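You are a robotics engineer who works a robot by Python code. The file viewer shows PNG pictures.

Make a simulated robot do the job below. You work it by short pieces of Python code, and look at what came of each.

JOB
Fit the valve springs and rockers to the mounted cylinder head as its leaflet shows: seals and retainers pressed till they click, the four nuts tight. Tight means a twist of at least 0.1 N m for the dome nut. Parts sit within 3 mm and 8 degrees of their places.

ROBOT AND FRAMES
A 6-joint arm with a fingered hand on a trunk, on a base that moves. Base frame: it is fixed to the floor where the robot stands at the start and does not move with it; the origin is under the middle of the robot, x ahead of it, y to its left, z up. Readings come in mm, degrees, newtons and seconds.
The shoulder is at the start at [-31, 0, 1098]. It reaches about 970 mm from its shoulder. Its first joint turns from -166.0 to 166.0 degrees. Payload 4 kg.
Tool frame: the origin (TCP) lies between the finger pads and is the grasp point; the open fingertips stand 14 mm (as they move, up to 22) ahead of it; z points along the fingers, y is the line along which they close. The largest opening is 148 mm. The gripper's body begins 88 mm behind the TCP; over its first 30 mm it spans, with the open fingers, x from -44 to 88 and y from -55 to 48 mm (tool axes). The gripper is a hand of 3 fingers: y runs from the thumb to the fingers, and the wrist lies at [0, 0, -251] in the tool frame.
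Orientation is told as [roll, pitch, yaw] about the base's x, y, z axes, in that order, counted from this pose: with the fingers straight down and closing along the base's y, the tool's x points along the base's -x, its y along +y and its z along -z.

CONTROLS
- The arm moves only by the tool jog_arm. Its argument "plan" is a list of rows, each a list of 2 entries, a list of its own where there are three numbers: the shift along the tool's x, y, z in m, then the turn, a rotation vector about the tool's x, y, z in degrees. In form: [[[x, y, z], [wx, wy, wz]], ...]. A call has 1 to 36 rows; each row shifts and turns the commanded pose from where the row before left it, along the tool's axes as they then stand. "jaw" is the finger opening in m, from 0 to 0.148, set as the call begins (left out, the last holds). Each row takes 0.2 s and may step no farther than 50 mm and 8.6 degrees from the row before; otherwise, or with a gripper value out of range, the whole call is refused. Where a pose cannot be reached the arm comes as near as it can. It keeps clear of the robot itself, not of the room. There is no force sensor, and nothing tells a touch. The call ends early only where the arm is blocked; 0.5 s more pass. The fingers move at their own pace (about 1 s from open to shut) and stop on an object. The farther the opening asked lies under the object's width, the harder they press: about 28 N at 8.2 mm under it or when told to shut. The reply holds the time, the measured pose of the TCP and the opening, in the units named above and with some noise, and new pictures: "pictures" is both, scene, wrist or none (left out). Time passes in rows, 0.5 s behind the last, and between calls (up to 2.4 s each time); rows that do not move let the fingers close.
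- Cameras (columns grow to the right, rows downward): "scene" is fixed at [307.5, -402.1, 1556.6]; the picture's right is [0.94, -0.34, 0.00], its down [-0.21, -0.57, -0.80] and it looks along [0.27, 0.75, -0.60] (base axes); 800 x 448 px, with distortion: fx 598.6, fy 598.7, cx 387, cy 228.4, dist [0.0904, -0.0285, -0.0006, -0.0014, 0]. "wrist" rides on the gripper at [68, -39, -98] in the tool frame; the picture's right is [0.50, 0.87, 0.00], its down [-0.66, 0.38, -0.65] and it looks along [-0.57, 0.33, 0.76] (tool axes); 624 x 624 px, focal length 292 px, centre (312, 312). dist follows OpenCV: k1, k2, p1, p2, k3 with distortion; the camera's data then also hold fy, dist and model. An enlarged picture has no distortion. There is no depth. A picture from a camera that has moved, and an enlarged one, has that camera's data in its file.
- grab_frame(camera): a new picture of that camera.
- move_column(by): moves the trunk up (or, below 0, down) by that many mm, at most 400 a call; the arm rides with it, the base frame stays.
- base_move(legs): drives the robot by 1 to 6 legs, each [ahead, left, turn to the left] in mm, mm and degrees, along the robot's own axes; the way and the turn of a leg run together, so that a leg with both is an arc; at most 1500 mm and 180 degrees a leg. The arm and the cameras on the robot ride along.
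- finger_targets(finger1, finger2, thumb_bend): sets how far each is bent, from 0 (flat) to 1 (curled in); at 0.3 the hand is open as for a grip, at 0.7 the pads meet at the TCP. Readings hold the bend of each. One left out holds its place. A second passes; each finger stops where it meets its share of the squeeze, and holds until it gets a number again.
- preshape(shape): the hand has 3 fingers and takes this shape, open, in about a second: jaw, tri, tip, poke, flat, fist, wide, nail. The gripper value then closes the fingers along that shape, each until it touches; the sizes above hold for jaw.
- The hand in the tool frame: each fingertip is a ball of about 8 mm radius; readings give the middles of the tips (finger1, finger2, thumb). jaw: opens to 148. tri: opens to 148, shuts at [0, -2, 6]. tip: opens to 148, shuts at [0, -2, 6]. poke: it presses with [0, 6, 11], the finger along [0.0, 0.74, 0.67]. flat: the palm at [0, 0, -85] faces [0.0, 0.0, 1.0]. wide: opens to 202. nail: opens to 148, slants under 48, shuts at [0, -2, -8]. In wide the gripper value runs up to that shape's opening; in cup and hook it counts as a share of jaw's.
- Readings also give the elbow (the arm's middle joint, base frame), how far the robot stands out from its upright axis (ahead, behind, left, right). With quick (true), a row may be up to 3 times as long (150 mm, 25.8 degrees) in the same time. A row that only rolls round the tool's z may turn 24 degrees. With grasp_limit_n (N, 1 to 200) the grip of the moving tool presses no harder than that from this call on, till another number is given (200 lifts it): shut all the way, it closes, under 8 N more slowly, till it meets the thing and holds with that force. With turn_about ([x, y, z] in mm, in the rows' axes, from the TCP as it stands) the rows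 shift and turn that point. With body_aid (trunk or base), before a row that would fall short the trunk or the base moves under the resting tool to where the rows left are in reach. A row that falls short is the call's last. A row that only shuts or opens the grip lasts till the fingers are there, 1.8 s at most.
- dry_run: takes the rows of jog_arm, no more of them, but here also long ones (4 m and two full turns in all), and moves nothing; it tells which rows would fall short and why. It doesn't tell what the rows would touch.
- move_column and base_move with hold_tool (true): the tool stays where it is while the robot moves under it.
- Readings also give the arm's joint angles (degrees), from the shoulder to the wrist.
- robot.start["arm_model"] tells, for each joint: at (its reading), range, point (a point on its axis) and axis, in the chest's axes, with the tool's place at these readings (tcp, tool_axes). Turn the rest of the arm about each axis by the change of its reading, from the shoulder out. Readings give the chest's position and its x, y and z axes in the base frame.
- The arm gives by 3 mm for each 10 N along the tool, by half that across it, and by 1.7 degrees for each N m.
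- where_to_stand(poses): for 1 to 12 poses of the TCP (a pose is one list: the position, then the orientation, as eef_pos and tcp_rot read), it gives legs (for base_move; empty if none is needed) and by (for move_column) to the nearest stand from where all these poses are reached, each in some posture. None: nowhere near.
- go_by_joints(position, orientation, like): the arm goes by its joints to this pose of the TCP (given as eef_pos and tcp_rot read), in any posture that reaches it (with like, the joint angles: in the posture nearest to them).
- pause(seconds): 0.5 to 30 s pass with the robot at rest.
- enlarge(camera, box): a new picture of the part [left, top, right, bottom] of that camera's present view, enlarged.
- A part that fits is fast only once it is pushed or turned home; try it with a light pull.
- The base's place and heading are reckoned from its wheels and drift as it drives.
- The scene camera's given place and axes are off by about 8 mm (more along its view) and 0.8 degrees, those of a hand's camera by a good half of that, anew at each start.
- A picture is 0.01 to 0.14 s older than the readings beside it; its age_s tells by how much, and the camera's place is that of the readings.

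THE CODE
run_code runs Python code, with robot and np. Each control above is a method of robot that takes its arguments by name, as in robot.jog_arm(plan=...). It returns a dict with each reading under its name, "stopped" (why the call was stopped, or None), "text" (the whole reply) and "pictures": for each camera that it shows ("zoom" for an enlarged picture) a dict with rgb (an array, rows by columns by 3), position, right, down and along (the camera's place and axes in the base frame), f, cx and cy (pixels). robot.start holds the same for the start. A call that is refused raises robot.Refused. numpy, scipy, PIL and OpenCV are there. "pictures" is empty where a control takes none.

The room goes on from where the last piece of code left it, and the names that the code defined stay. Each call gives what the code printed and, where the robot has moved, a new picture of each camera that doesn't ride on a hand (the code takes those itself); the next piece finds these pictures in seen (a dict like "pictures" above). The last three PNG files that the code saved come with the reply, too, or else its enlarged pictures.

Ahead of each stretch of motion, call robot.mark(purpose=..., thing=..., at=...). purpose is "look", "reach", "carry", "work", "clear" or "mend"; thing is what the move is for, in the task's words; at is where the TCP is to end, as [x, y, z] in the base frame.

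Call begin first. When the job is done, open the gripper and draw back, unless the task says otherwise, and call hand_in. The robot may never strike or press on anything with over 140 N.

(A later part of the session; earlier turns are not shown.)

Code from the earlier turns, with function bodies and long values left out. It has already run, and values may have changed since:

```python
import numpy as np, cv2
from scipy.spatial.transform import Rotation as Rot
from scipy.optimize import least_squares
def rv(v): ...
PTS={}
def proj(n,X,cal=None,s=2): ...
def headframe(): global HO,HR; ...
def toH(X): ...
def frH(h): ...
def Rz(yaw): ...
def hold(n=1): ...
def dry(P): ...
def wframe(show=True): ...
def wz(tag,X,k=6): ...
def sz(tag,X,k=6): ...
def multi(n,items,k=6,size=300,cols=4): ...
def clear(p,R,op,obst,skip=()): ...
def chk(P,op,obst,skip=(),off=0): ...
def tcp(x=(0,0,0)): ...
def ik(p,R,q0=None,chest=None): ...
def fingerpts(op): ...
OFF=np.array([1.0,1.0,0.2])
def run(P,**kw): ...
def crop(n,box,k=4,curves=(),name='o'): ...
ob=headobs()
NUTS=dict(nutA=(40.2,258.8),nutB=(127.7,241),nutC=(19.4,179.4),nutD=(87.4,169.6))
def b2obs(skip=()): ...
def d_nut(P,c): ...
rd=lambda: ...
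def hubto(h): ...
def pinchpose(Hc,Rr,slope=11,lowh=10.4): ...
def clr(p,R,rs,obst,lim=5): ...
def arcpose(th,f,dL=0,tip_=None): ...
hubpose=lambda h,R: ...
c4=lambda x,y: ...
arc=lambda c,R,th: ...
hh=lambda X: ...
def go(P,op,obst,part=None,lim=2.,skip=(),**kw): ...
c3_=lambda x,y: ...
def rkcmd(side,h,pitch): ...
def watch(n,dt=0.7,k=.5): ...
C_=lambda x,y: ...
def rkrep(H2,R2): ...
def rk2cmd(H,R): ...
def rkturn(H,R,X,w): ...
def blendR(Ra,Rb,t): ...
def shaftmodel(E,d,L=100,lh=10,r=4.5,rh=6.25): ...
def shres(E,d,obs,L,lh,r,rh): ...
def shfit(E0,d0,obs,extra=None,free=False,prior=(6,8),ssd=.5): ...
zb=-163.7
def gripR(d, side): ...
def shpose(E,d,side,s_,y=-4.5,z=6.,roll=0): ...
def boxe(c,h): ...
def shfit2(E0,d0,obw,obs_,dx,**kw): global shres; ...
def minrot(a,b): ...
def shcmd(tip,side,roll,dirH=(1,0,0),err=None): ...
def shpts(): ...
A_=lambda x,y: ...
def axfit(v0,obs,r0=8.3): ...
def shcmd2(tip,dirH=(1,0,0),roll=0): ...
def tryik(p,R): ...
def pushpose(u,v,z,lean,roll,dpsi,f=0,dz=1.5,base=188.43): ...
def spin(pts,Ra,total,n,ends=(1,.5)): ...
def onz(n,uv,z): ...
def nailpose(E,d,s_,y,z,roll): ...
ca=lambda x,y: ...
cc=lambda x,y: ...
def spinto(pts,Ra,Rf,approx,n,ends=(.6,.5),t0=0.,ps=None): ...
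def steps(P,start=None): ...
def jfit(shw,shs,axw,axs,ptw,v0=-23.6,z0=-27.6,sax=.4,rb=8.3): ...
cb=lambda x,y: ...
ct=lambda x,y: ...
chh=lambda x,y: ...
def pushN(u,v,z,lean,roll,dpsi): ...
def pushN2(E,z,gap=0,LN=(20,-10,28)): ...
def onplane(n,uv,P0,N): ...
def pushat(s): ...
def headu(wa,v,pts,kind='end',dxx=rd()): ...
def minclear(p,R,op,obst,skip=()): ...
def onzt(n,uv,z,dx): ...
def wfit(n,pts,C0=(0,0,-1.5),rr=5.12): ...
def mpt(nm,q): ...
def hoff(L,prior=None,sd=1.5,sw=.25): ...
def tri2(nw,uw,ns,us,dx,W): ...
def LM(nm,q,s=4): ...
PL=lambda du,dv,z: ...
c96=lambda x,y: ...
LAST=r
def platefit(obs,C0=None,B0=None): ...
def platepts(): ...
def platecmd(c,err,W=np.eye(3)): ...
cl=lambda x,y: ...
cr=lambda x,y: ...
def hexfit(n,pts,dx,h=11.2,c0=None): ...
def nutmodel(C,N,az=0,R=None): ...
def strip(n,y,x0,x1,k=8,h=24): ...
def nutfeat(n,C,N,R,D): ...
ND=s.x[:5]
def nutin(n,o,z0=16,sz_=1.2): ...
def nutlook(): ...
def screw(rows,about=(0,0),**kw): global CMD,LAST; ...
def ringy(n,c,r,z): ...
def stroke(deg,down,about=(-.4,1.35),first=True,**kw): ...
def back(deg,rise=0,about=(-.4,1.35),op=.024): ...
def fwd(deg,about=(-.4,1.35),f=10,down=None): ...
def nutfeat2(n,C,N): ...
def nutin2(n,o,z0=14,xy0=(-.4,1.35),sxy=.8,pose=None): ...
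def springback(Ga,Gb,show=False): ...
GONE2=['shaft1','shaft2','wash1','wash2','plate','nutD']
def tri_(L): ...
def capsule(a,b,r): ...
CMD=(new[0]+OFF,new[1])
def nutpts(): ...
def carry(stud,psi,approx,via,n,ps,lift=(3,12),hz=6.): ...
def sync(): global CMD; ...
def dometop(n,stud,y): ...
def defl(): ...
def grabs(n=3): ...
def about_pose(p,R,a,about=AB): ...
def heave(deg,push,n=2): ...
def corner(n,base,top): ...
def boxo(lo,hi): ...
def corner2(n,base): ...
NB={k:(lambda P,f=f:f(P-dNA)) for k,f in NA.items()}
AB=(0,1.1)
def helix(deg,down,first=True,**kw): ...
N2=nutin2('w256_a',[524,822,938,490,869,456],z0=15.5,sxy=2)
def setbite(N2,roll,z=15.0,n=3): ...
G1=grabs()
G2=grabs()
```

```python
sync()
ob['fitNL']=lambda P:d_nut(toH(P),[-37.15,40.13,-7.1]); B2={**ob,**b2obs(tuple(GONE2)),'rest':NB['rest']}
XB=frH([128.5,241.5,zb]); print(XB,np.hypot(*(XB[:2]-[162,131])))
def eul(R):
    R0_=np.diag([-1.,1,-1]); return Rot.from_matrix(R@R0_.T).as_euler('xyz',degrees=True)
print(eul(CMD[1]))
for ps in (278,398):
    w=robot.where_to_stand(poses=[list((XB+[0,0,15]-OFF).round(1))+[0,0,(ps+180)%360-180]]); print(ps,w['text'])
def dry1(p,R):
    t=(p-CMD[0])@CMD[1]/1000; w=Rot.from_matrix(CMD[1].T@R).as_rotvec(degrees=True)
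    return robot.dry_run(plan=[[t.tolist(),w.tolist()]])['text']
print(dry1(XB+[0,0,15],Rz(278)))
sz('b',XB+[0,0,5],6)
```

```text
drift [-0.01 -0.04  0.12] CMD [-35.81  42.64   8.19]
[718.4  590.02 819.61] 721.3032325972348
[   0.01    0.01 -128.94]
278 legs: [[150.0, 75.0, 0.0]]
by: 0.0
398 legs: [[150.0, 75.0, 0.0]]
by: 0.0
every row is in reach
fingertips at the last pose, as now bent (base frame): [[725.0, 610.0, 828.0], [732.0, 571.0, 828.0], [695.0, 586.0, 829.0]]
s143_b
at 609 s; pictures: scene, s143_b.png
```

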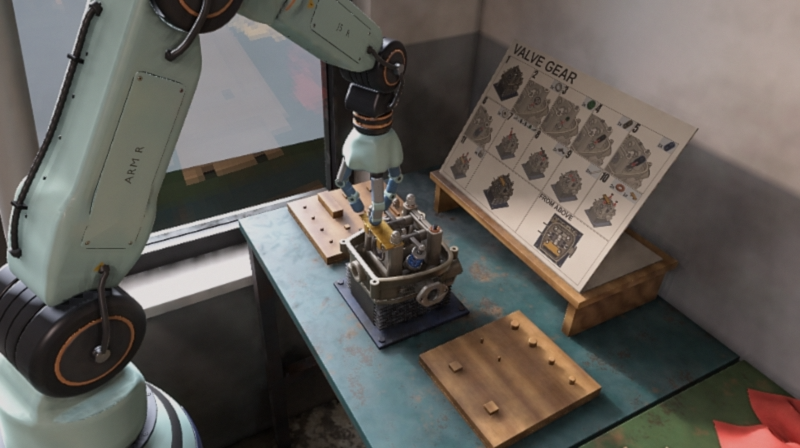

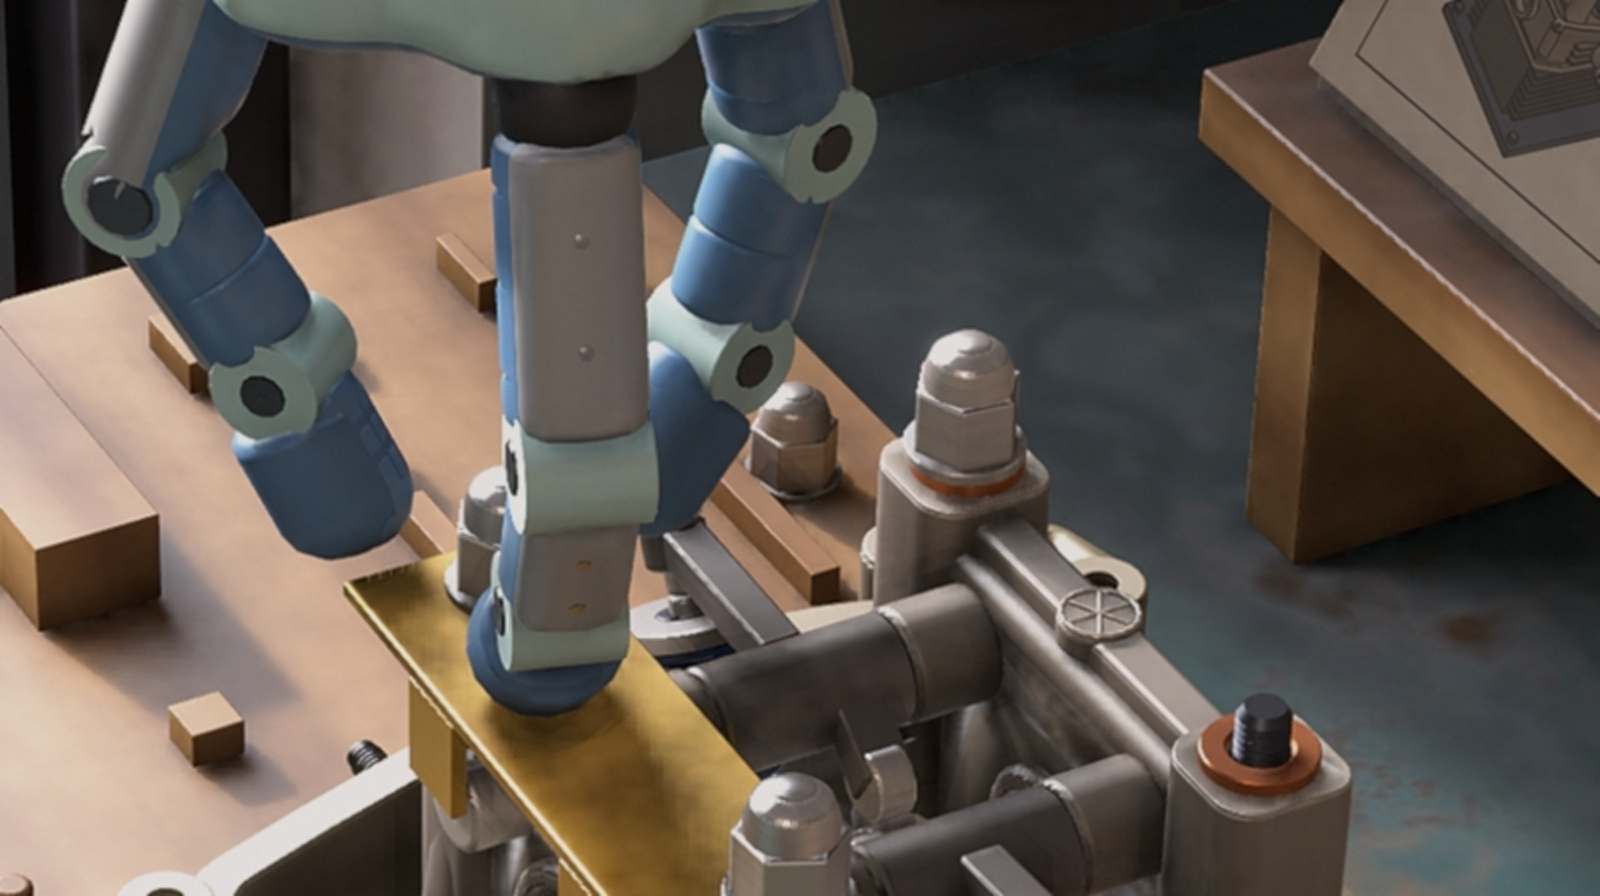

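```python
import inspect
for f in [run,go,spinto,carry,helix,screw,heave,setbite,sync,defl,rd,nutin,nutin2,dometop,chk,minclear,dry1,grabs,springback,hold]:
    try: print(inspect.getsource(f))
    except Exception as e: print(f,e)
print(CMD, LAST.keys())
```

```text
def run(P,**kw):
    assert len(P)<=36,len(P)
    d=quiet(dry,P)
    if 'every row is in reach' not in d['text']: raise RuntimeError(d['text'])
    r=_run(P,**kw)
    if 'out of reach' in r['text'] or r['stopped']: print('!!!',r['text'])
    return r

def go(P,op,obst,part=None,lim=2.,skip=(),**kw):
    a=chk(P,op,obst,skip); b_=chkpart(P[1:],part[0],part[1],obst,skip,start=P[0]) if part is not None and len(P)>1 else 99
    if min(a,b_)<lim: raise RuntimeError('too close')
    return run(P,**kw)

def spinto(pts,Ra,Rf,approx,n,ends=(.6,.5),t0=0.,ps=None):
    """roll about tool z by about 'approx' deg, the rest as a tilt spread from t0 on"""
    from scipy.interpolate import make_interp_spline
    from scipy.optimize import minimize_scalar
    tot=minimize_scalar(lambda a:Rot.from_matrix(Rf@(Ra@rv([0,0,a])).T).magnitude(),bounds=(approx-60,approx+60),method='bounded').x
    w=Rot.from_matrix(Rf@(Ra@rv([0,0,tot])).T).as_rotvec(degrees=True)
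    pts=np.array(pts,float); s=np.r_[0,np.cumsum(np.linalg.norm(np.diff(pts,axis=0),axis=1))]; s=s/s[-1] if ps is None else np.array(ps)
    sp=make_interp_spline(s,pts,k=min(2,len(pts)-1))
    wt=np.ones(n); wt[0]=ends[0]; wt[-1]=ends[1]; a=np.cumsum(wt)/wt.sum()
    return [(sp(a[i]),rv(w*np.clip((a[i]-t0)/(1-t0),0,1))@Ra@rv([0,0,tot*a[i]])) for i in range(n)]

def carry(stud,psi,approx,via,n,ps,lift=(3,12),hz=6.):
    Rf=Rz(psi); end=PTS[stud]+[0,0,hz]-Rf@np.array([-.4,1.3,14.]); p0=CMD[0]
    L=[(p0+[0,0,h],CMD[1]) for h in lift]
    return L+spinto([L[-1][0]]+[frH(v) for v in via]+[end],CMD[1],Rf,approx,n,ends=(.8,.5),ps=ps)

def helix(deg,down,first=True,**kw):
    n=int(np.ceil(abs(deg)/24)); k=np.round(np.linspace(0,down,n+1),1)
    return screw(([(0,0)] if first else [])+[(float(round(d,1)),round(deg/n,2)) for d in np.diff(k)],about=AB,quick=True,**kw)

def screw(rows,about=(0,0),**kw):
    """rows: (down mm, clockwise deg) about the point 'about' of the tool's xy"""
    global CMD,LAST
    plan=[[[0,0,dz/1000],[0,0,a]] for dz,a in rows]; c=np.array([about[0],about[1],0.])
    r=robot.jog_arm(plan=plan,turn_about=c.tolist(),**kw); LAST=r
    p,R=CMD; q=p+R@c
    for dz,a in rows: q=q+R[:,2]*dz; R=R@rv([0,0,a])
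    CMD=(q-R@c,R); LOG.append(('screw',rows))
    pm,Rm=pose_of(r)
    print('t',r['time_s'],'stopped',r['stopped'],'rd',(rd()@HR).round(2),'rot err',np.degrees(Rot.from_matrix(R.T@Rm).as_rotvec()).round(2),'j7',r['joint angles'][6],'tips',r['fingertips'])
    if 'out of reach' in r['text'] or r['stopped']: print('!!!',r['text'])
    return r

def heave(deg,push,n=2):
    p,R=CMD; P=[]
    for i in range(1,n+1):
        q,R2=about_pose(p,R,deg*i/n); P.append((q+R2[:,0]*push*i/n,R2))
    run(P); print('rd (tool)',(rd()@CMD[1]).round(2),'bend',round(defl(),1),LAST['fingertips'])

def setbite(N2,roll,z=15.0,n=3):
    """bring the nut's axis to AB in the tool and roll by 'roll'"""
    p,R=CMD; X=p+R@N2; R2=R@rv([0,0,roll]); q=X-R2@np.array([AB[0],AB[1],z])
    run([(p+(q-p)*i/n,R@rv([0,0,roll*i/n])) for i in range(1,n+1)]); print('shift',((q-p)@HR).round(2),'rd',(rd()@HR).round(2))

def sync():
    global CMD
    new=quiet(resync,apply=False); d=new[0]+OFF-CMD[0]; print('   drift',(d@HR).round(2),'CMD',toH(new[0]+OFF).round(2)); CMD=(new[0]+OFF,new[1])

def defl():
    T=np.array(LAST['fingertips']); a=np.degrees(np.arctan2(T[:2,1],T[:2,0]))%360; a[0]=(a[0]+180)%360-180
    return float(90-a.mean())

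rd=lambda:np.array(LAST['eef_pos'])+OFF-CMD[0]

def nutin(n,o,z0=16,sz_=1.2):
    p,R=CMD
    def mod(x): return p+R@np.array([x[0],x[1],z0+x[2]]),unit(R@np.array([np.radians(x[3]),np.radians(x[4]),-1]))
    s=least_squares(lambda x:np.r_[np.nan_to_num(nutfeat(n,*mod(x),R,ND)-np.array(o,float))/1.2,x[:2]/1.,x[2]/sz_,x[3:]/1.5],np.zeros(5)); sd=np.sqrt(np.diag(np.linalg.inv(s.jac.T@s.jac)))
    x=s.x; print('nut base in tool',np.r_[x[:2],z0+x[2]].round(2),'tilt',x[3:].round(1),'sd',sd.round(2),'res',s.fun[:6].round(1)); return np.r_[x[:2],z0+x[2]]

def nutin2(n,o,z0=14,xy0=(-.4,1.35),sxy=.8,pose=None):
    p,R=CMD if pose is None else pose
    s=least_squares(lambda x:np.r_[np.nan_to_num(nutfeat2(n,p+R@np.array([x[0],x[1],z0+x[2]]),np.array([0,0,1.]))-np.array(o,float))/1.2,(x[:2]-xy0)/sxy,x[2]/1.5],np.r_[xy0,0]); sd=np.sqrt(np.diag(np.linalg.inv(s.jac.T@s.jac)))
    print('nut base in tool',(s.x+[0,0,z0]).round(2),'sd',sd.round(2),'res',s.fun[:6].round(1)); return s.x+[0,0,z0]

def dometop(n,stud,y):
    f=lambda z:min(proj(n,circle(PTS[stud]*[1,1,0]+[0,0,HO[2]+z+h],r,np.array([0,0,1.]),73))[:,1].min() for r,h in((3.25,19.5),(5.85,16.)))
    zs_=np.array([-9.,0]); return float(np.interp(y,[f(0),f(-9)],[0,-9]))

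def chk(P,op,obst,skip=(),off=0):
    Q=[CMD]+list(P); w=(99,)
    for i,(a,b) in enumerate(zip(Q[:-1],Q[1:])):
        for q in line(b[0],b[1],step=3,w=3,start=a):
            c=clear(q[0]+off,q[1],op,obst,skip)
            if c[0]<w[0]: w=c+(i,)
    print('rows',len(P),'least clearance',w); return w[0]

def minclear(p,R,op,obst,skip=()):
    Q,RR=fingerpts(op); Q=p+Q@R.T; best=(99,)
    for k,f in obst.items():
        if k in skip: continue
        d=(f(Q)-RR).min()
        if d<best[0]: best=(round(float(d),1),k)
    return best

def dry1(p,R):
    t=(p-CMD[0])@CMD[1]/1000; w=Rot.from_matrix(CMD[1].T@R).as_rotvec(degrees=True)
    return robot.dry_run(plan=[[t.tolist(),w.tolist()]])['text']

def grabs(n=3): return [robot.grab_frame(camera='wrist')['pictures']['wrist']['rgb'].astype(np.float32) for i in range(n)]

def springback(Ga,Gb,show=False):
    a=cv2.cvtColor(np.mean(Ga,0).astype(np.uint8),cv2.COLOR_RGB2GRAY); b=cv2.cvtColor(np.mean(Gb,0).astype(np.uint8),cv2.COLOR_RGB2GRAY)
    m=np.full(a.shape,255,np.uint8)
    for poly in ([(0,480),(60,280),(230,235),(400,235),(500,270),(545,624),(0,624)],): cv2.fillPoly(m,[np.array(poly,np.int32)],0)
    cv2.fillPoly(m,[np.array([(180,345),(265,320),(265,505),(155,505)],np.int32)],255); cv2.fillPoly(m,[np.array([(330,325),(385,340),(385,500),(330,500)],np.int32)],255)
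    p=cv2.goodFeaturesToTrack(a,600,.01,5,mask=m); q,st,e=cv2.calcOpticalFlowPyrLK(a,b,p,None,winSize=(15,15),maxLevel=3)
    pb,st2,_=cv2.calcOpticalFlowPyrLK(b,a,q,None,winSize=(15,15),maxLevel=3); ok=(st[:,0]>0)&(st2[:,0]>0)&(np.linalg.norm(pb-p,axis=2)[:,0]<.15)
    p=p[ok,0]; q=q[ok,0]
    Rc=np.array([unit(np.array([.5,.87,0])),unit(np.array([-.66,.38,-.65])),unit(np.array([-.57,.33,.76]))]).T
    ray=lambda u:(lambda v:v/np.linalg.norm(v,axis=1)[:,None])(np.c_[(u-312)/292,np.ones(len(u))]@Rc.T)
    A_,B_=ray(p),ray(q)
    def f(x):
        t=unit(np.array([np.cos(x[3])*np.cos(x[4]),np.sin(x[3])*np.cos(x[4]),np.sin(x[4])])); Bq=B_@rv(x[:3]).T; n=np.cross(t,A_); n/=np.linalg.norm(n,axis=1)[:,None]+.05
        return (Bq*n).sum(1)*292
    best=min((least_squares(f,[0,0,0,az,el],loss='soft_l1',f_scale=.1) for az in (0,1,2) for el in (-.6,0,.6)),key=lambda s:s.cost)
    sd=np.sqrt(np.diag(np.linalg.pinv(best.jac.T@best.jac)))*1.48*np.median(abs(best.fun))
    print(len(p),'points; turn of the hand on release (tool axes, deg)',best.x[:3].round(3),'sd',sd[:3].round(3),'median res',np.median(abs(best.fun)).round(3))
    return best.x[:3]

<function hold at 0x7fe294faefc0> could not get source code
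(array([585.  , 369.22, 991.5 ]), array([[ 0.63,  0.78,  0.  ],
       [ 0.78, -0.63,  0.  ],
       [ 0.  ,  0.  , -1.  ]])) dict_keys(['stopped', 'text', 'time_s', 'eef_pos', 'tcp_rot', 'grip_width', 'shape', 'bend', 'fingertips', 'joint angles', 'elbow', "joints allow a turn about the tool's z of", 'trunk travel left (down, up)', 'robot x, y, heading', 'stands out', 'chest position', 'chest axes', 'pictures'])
at 609 s; pictures: none, as the robot has not moved
```

```python
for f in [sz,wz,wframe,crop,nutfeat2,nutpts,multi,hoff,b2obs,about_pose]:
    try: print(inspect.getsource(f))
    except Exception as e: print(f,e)
print(LAST['text'])
print(XB, GONE2, list(B2.keys()), ND, LM.keys(), OFF)
sz('s',XB+[0,0,8],5)
```

```text
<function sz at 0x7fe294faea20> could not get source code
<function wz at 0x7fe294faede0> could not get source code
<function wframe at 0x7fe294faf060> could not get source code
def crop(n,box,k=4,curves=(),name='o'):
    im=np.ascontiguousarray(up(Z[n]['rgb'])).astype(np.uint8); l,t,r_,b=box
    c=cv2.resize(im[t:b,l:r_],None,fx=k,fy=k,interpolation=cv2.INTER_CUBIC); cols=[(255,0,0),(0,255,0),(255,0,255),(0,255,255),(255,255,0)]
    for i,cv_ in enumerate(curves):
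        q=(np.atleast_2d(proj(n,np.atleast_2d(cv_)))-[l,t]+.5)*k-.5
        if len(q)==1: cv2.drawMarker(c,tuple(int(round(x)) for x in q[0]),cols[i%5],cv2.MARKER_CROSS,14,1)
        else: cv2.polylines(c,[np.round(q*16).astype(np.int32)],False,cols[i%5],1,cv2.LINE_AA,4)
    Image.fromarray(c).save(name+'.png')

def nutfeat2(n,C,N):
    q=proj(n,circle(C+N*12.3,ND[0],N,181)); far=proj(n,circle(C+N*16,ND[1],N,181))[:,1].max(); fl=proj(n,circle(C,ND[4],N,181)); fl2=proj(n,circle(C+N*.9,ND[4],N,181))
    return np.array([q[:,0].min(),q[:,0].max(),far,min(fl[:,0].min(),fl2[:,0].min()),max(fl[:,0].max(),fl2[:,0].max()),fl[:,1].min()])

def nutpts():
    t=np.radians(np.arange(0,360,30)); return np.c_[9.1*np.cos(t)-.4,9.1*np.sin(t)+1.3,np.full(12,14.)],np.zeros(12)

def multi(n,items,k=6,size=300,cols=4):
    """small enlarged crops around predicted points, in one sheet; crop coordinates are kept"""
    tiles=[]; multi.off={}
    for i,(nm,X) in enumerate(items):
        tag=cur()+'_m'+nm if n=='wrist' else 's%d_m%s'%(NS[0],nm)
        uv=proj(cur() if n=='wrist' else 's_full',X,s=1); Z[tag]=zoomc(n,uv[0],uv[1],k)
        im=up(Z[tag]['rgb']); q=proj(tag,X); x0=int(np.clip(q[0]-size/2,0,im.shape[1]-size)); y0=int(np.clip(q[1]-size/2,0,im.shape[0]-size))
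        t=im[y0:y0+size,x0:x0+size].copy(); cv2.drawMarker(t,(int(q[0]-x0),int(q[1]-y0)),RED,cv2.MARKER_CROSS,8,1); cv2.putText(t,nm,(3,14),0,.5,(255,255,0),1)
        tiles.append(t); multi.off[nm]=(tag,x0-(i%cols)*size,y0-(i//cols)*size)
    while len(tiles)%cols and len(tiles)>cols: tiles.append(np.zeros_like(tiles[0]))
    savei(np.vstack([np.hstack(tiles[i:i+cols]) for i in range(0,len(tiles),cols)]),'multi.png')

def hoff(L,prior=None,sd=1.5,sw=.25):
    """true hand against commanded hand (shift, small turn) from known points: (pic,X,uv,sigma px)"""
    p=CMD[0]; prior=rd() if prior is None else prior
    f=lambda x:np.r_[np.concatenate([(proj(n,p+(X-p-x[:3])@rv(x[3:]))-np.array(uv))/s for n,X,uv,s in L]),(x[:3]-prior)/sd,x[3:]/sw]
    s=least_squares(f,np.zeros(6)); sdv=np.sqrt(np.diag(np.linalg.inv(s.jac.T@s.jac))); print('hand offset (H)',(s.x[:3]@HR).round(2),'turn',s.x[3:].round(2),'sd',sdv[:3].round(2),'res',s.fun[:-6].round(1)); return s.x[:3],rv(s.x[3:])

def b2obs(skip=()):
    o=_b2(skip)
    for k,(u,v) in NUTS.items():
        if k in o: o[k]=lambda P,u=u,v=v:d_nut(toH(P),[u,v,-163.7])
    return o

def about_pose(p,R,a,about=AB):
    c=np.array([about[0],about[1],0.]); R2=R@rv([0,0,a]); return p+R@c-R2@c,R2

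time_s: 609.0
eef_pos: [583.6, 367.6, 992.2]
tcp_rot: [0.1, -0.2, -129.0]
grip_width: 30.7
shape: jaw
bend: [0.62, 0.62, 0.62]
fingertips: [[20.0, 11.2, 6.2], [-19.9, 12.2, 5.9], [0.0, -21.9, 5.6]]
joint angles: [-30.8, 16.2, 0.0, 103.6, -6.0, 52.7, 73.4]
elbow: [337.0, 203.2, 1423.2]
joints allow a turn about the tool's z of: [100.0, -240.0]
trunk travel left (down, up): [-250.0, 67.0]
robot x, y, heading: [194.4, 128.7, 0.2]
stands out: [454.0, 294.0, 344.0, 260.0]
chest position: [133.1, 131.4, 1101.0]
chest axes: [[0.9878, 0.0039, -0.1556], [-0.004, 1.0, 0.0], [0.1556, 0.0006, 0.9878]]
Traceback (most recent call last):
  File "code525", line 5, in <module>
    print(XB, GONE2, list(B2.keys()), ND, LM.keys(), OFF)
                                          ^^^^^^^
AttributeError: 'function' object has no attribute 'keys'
at 609 s; pictures: none, as the robot has not moved
```

```python
print(XB, GONE2, list(B2.keys()), ND, OFF, NUTS)
print(sz('s',XB+[0,0,8],5))
print(wframe(True))
```

```text
[718.4  590.02 819.61] ['shaft1', 'shaft2', 'wash1', 'wash2', 'plate', 'nutD', 'nutC', 'nutA'] ['towerFL', 'footFL', 'studFL', 'bossFL', 'cradleFL', 'towerFR', 'footFR', 'studFR', 'bossFR', 'cradleFR', 'wall1', 'towerNL', 'footNL', 'studNL', 'bossNL', 'cradleNL', 'towerNR', 'footNR', 'studNR', 'bossNR', 'cradleNR', 'wall-1', 'cam', 'rim', 'stackR', 'stackL', 'peg1', 'peg2', 'peg3', 'peg4', 'peg5', 'peg6', 'blk1', 'blk2', 'stand', 'standleg', 'leaflet', 'rockerR', 'rockerL', 'shaftL', 'shaftR', 'plateH', 'fitNR', 'rod1', 'rod2', 'fitFL', 'fitNL', 'board2', 'nutB', 'blkE', 'blk', 'bar1', 'bar2', 'adjblk1', 'hubblk1-1', 'hubblk1+1', 'adjblk2', 'hubblk2-1', 'hubblk2+1', 'wall', 'table', 'rest'] [ 6.63  5.85 11.4   1.57  9.14] [1.  1.  0.2] {'nutA': (np.float64(37.37203619709888),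 np.float64(258.7115301488607)), 'nutB': (127.7, 241), 'nutC': (np.float64(18.34925661356847), np.float64(177.77099583409264)), 'nutD': (87.0, 169.7)}
s144_s
s144_s
frame w261
w261
at 609 s; pictures: s144_s.png, w261.png
```

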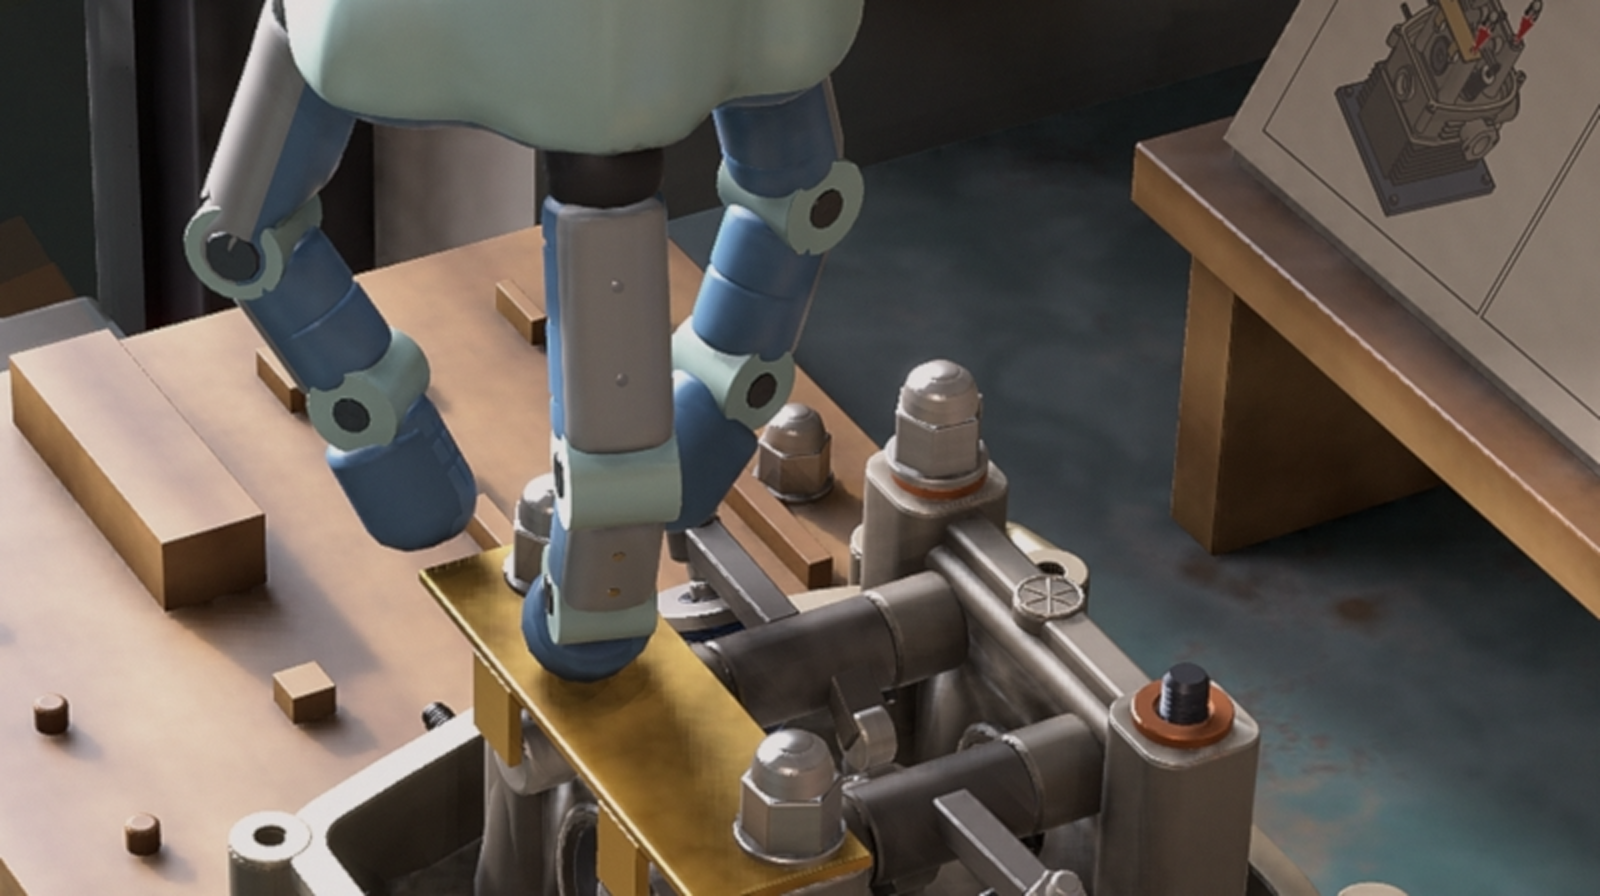

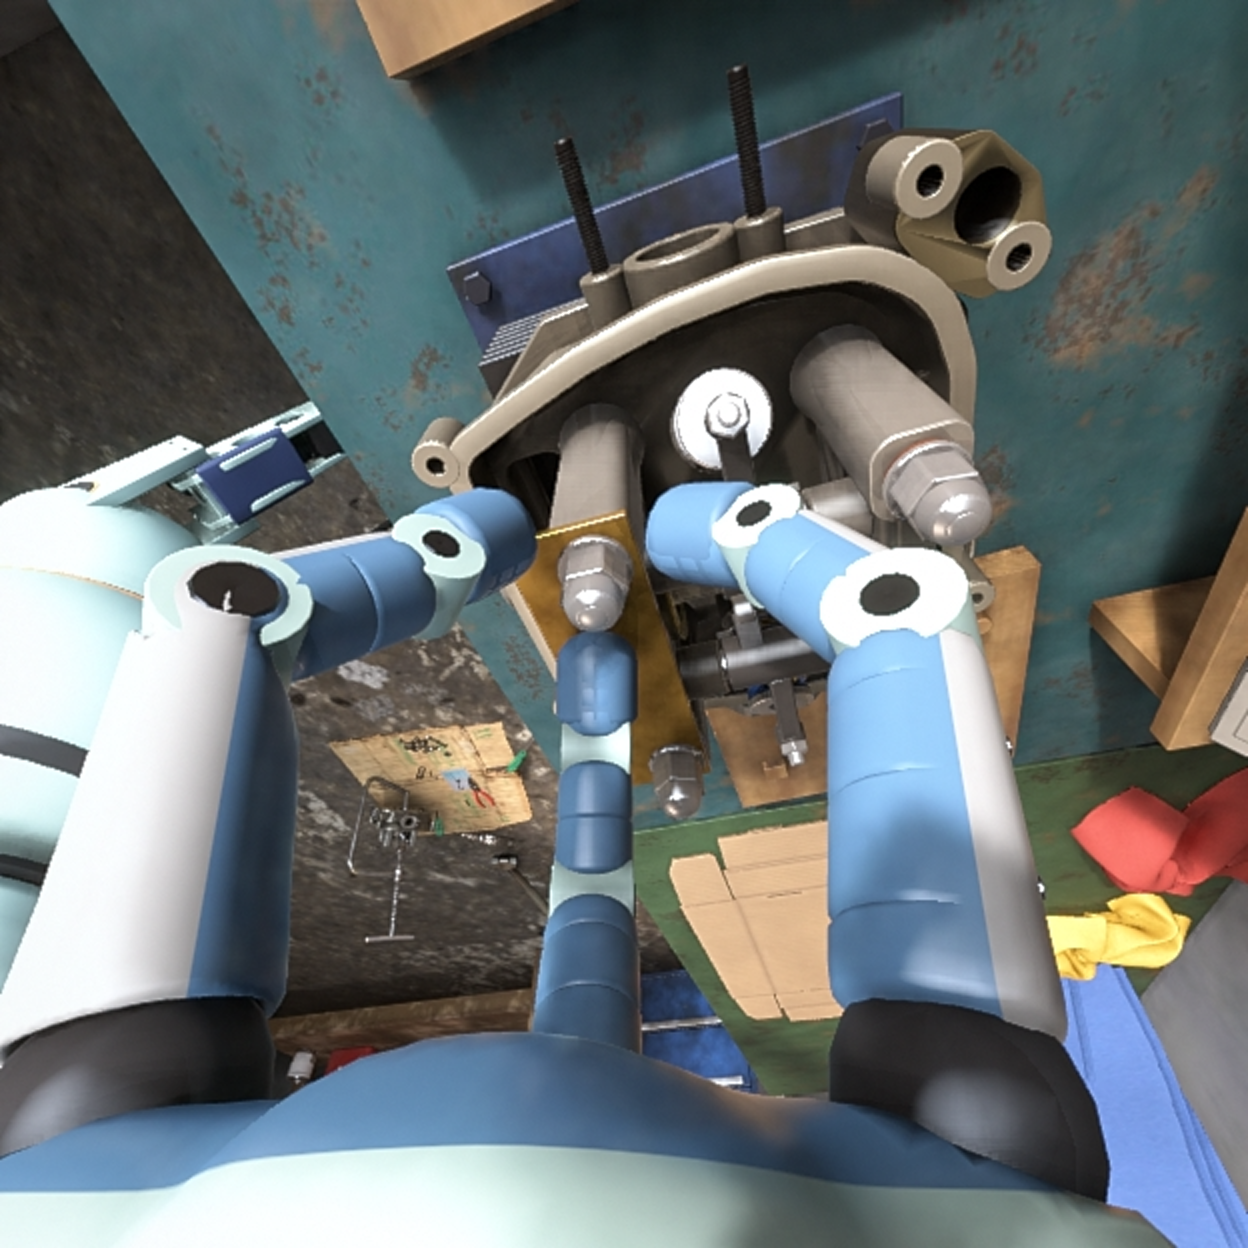

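```python
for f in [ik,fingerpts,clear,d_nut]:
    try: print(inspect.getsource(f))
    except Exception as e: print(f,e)
print(sz('s',XB+[0,0,8],12))
for du in (0,8):
  for psi in (218,230,248,278,338,350,98,110):
    R=Rz(psi); out=[]
    for op in (12,20,23):
        for h in np.arange(14,26,.25):
            p=frH([128+du,241,-163.7+h])-R@np.array([-.4,1.3,0])
            c=minclear(p,R,op,B2,('nutB','board2'))
            if c[0]>=0: break
        out.append((float(h),c[1]))
    print(du,psi,out)
```

```text
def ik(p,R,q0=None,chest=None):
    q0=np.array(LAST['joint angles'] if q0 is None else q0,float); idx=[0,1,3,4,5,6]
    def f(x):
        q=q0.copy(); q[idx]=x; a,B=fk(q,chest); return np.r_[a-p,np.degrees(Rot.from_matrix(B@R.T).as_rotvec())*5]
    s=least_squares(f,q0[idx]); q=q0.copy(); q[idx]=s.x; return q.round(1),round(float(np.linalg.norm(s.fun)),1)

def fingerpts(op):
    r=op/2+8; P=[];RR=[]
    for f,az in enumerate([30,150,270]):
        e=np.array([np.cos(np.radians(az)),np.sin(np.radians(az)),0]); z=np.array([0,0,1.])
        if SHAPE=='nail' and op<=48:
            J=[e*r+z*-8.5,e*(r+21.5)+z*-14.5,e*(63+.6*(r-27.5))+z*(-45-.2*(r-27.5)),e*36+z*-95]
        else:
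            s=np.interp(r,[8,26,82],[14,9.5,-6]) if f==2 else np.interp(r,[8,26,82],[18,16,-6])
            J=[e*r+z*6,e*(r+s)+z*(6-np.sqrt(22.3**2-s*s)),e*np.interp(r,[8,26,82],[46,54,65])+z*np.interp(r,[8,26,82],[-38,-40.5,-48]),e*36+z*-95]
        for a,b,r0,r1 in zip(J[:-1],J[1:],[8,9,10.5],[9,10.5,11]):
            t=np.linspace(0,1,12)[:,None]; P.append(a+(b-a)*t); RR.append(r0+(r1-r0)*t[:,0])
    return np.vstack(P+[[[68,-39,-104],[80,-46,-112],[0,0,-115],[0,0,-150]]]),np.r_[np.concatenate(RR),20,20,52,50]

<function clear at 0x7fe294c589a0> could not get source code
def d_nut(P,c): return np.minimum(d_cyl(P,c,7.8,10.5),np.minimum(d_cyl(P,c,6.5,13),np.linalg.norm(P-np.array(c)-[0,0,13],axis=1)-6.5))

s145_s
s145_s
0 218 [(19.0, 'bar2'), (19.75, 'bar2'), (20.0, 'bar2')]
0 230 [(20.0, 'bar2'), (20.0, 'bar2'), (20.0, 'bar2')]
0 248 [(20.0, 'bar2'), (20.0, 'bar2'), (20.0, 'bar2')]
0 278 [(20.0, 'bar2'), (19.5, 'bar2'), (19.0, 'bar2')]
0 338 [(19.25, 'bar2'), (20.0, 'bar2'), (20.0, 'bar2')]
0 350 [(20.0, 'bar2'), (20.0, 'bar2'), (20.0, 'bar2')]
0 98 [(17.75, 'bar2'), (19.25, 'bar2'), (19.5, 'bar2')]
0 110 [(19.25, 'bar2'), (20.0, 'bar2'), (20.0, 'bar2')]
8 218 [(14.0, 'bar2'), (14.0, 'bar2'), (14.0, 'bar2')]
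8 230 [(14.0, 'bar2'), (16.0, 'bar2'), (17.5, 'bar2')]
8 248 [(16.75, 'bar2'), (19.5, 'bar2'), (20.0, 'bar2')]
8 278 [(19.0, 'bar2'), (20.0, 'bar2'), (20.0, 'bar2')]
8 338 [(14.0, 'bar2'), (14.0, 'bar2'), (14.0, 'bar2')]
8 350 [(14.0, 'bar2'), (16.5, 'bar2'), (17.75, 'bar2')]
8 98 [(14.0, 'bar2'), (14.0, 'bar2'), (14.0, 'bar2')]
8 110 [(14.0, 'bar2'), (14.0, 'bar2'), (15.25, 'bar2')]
at 609 s; pictures: s145_s.png
```

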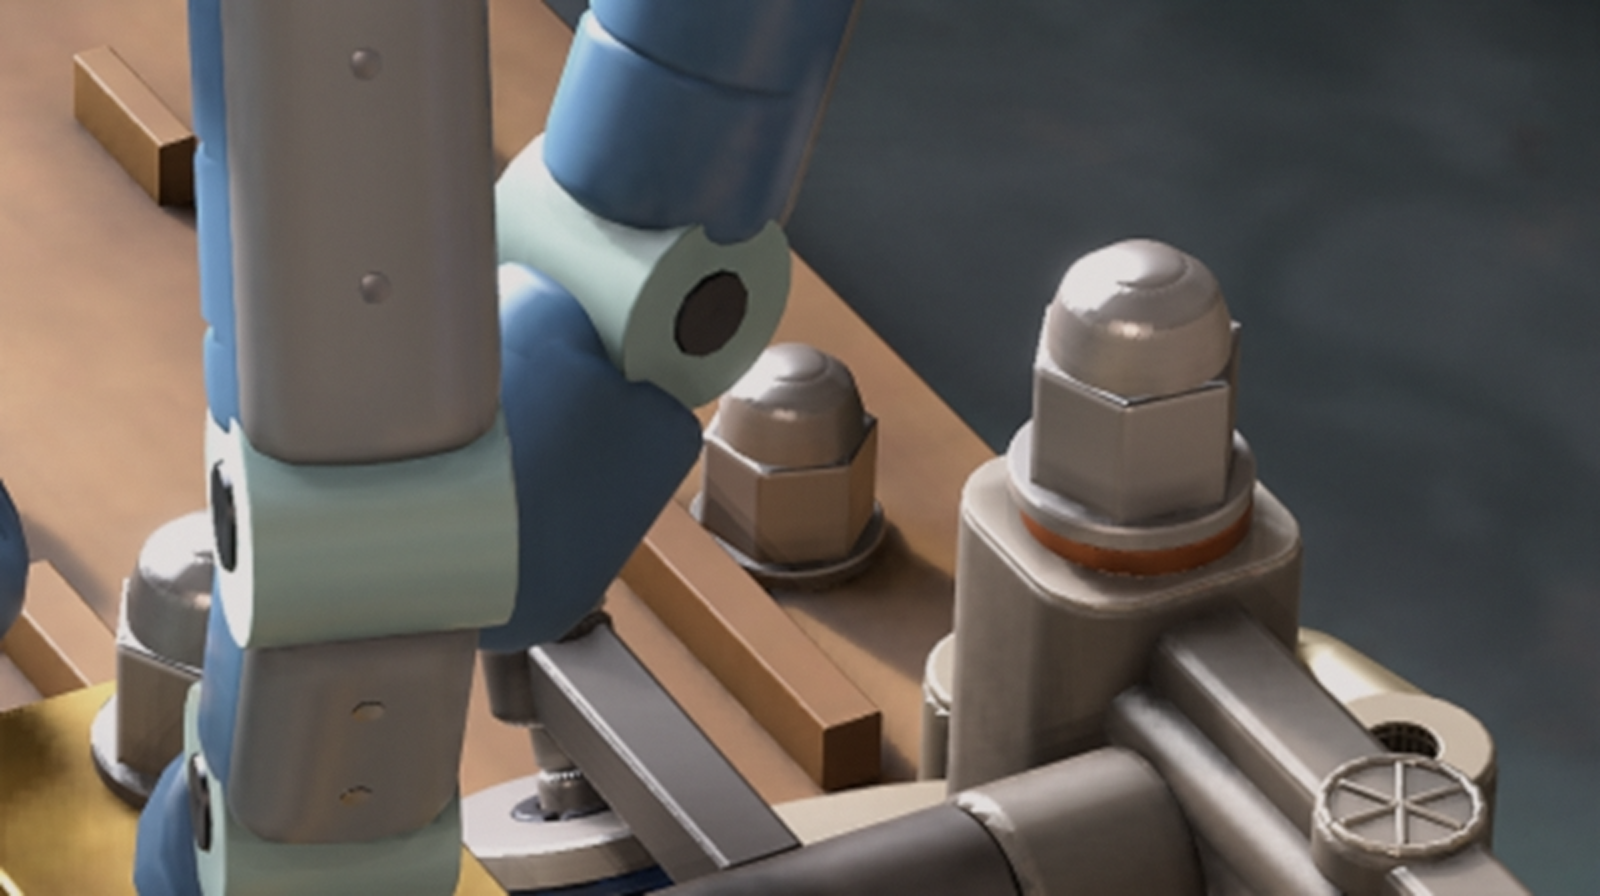

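```python
psi=-21.6; R=Rz(psi)
for du,dv,h in((0,0,43),(0,0,20.5),(8,-12,20.5),(8,-12,15.3),(8,-25,15.3)):
    p=frH([128+du,241+dv,-163.7+h])-R@np.array([-.4,1.3,0])
    print(du,dv,h,ik(p,R),minclear(p,R,23,B2,('nutB',)),dry1(p,R)[:200])
print(PTS['studNL'],toH(CMD[0]),toH(PTS['studNL']))
p0=CMD[0]; c=PTS['studNL']*[1,1,0]+[0,0,p0[2]]-CMD[1]@np.array([0,1.1,0]); print((c-p0)@HR)
Ph=frH([128,241,-163.7+43])-R@np.array([-.4,1.3,0])
L=[(p0+(c-p0)*.5+[0,0,8],CMD[1]),(p0+(c-p0)*.6+[0,0,24],CMD[1])]
P=L+spinto([L[-1][0],frH([-5,95,40]),frH([85,195,-25]),frH([120,233,-90]),Ph],CMD[1],R,-107,15,ends=(.8,.5),ps=[0,.22,.6,.85,1])
for q in P: print(toH(q[0]).round(0),end=' ')
chk(P,30,B2,())
print(dry(P)['text'])
```

```text
0 0 43 (array([-39.7,  69.2,   0. ,  26.1,  -5.8,  77.8, -27.5]), 0.0) (23.0, 'bar2') every row is in reach
fingertips at the last pose, as now bent (base frame): [[702.0, 605.0, 856.0], [739.0, 591.0, 856.0], [708.0, 567.0, 857.0]]
0 0 20.5 (array([-39.6,  70.9,   0. ,  26.4,  -5.9,  75.9, -27.5]), 0.0) (0.5, 'bar2') every row is in reach
fingertips at the last pose, as now bent (base frame): [[702.0, 605.0, 834.0], [739.0, 591.0, 834.0], [708.0, 567.0, 835.0]]
8 -12 20.5 (array([-38.4,  71.3,   0. ,  25.3,  -5.7,  76.5, -28.8]), 0.0) (4.1, 'bar2') every row is in reach
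fingertips at the last pose, as now bent (base frame): [[711.0, 594.0, 834.0], [749.0, 580.0, 834.0], [718.0, 556.0, 835.0]]
8 -12 15.3 (array([-38.4,  71.7,   0. ,  25.2,  -5.7,  76.1, -28.8]), 0.0) (1.1, 'bar2') every row is in reach
fingertips at the last pose, as now bent (base frame): [[711.0, 594.0, 829.0], [749.0, 580.0, 829.0], [718.0, 556.0, 830.0]]
8 -25 15.3 (array([-37.5,  68.3,   0. ,  32.2,  -5.7,  72.5, -29.3]), 0.0) (1.1, 'bar2') every row is in reach
fingertips at the last pose, as now bent (base frame): [[713.0, 581.0, 829.0], [751.0, 568.0, 829.0], [720.0, 543.0, 830.0]]
[584.04 366.55 983.21] [-35.81  42.64   8.19] [-37.15  40.13  -0.1 ]
[-2.09 -1.7  -0.  ]
[-37.  42.  16.] [-37.  42.  32.] [-31.  54.  38.] [-21.  71.  41.] [-10.  89.  41.] [  4. 107.  37.] [ 20. 126.  29.] [ 39. 146.  18.] [ 57. 166.   4.] [ 74. 183. -12.] [ 88. 198. -29.] [100. 211. -47.] [110. 222. -66.] [118. 231. -84.] [ 123.  236. -100.] [ 126.  240. -114.] [ 127.  240. -121.] rows 17 least clearance (4.9, 'fitNL:f1.0', 0)
every row is in reach
every row is in reach
fingertips at the last pose, as now bent (base frame): [[702.0, 605.0, 856.0], [739.0, 591.0, 856.0], [708.0, 567.0, 857.0]]
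at 609 s; pictures: scene
```

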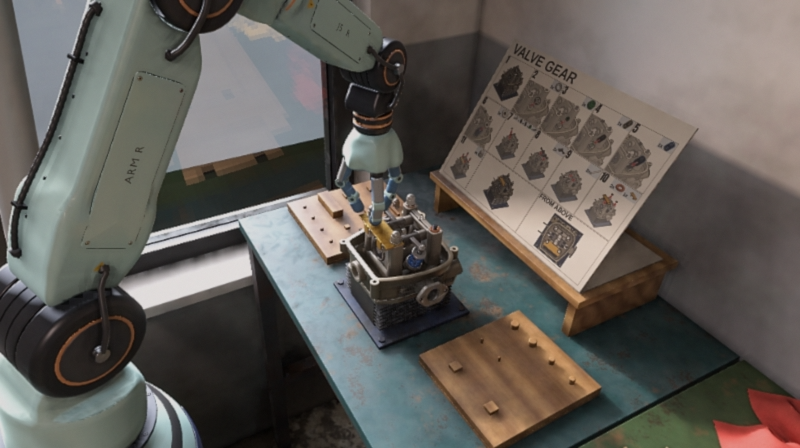

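```python
W=np.array([Ph+[0,0,h] for h in (60,100,150,200,250,300)])
print({k:B2[k](W).round(0) for k in ('leaflet','stand','wall')})
assert min(B2[k](W).min() for k in ('leaflet','stand','wall'))>90
robot.mark(purpose='reach',thing='fourth dome nut',at=Ph.round(0).tolist())
go(P,30,B2,jaw=.030)
print(rd()@HR, LAST['joint angles']); sync()
wframe(True); wz('a',XB+[0,0,6],4)
```

```text
{'leaflet': array([105., 121., 144., 167., 192., 216.]), 'stand': array([102., 119., 153., 194., 239., 285.]), 'wall': array([125., 125., 125., 125., 125., 125.])}
rows 17 least clearance (4.9, 'fitNL:f1.0', 0)
t 612.9 pos [717.  587.7 862.3] rot [-0.2, 0.1, -21.7] grip 30.7 | meas-cmd (tool) [-0.14 -0.69  0.31] [0.2 0.1 0.1] stopped None
[ 0.91  0.18 -0.11] [-39.7, 69.5, 0.0, 25.4, -5.8, 78.5, -27.6]
   drift [-0.03  0.01 -0.  ] CMD [ 126.98  240.08 -120.7 ]
frame w262
at 613 s; pictures: scene, w262.png, w262_a.png
```

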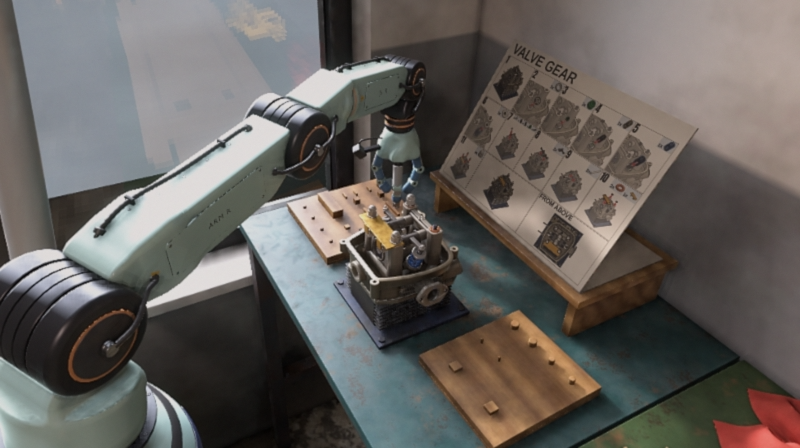

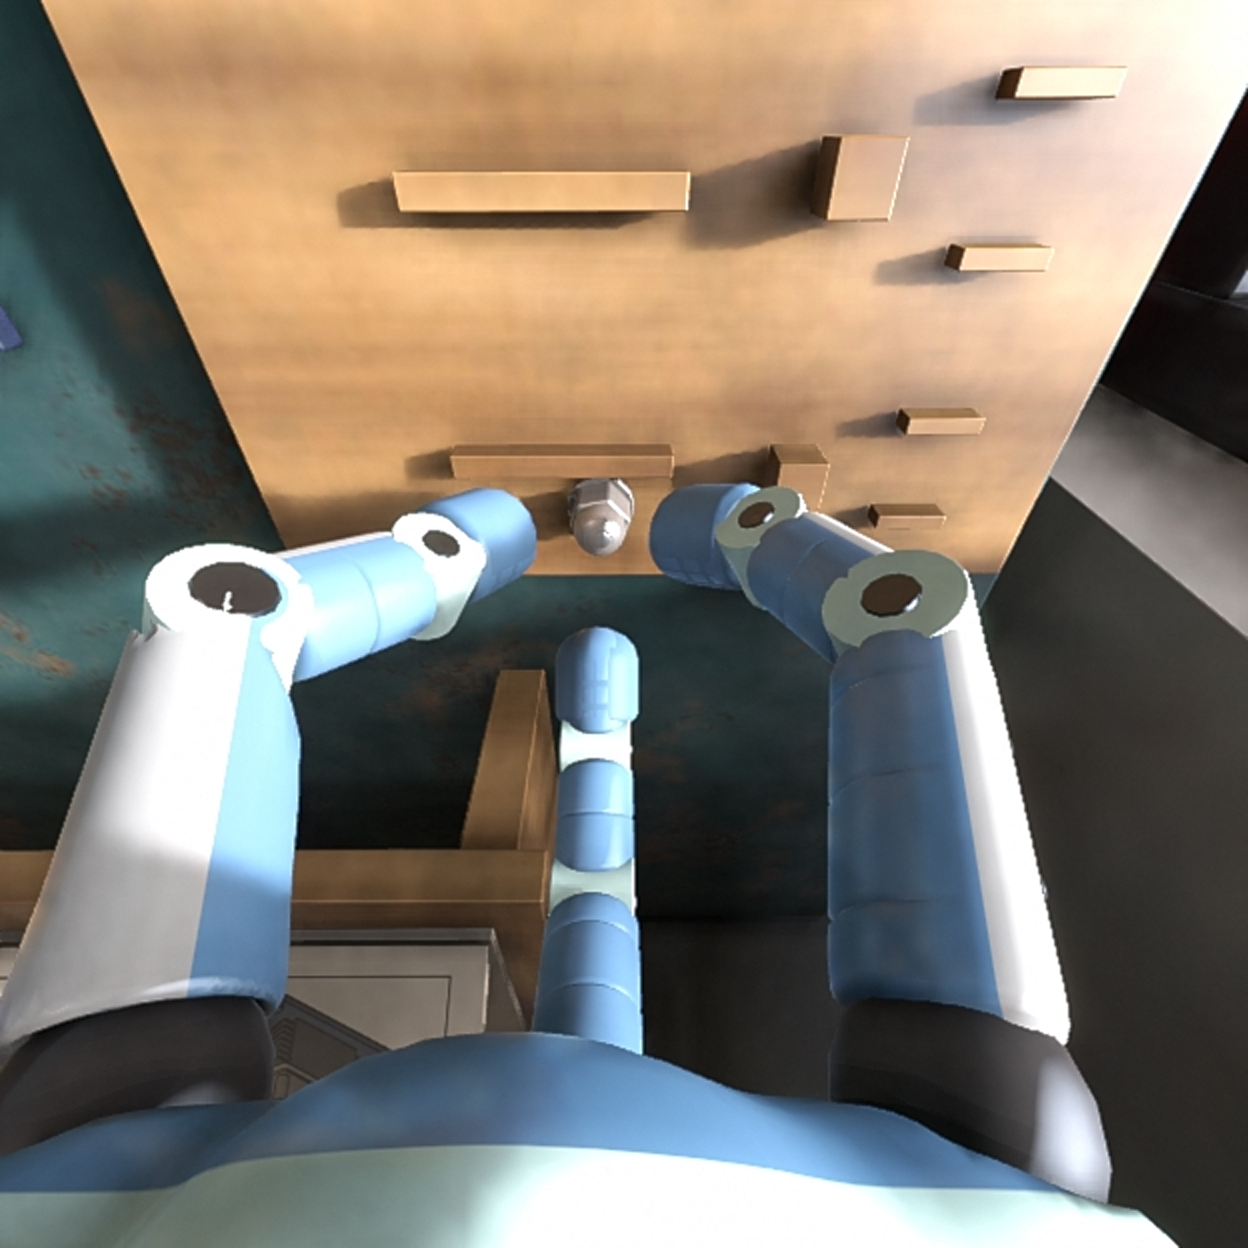

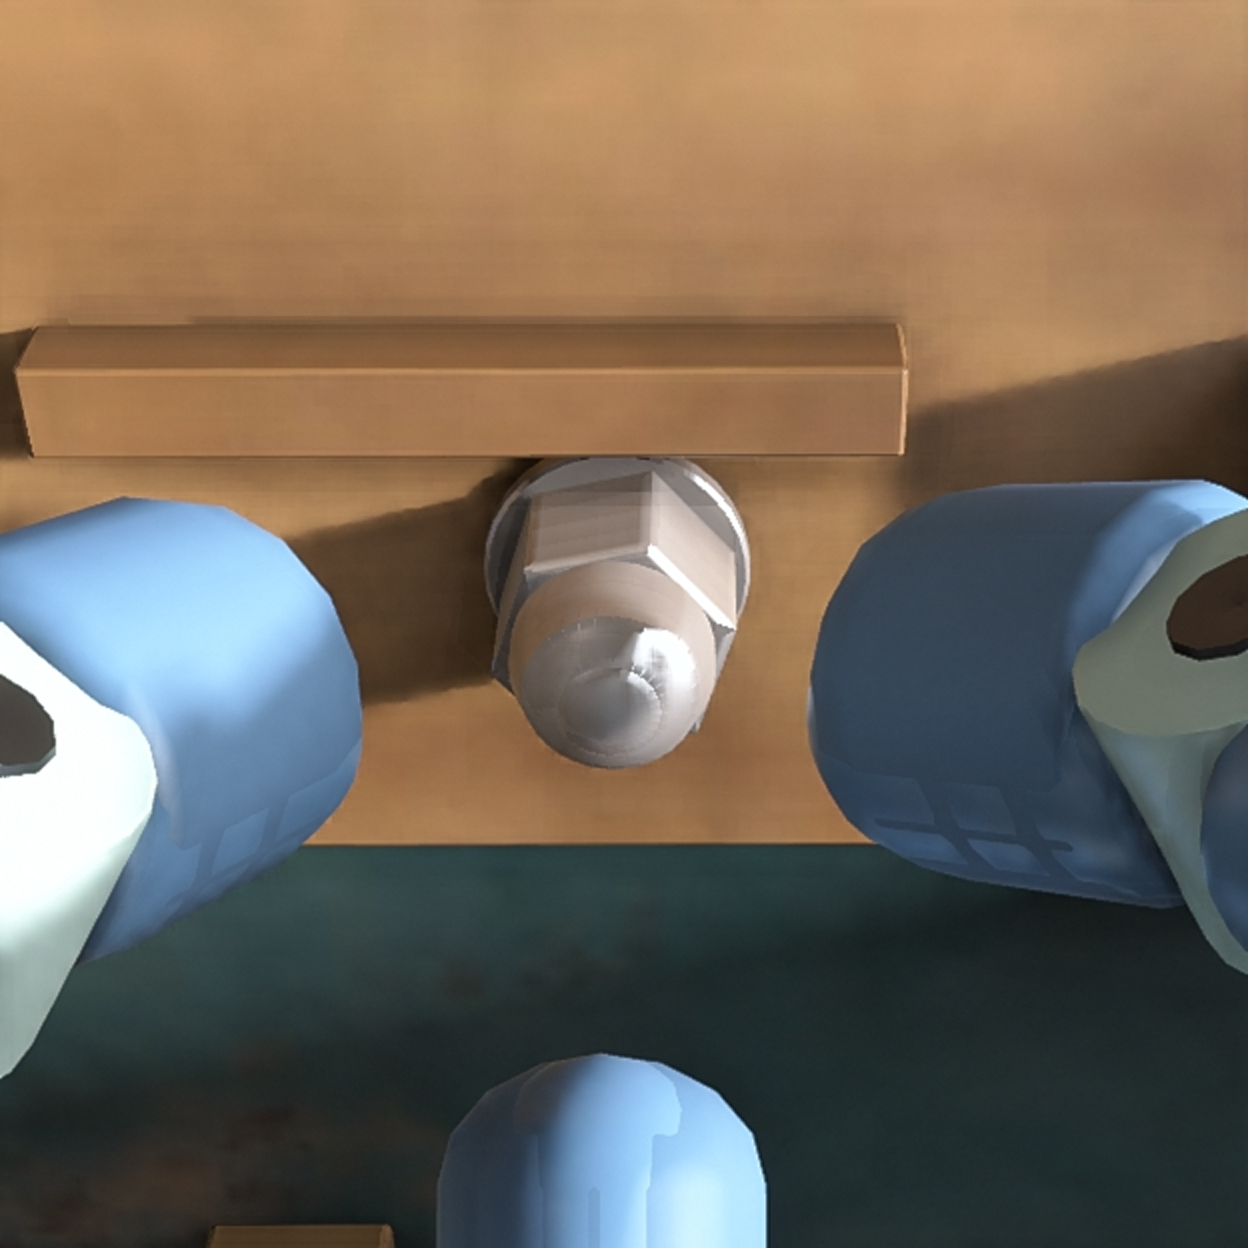

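```python
n='w262_a'
N=nutin2(n,[510,716,768,485,750,np.nan],z0=43,xy0=(-.4,1.35),sxy=3)
Xn=CMD[0]+CMD[1]@N; print('nut H',toH(Xn))
def onz(n,uv,z):
    s=least_squares(lambda x:proj(n,np.r_[x,z])-np.array(uv),Xn[:2]); return toH(np.r_[s.x,z])
zb_=HO[2]-163.7
for z in (zb_,Xn[2]):
    a=onz(n,(900,323),z); a2=onz(n,(35,327),z)
    hs=np.arange(3,9,.1); h=hs[np.argmin([abs(onz(n,(908,369),z+h)[0]-a[0]) for h in hs])]
    print('bar foot',a,a2,'h',h,'far edge',onz(n,(904,455),z+h),onz(n,(31,457),z+h),'board edge',onz(n,(600,843),z))
sz('s',XB+[0,0,15],12)
```

```text
nut base in tool [-0.98  1.51 44.85] sd [0.37 0.19 0.6 ] res [ 0.6 -0.5  0.  -1.   0.9  0. ]
nut H [ 128.59  240.89 -165.55]
bar foot [ 110.32  259.14 -163.7 ] [ 110.67  204.57 -163.7 ] h 6.700000000000003 far edge [ 116.01  259.27 -157.  ] [ 116.21  204.73 -157.  ] board edge [ 150.68  239.12 -163.7 ]
bar foot [ 111.13  259.31 -165.55] [ 111.49  204.02 -165.55] h 6.800000000000003 far edge [ 116.88  259.44 -158.75] [ 117.09  204.19 -158.75] board edge [ 152.02  239.02 -165.55]
s146_s
at 613 s; pictures: s146_s.png
```

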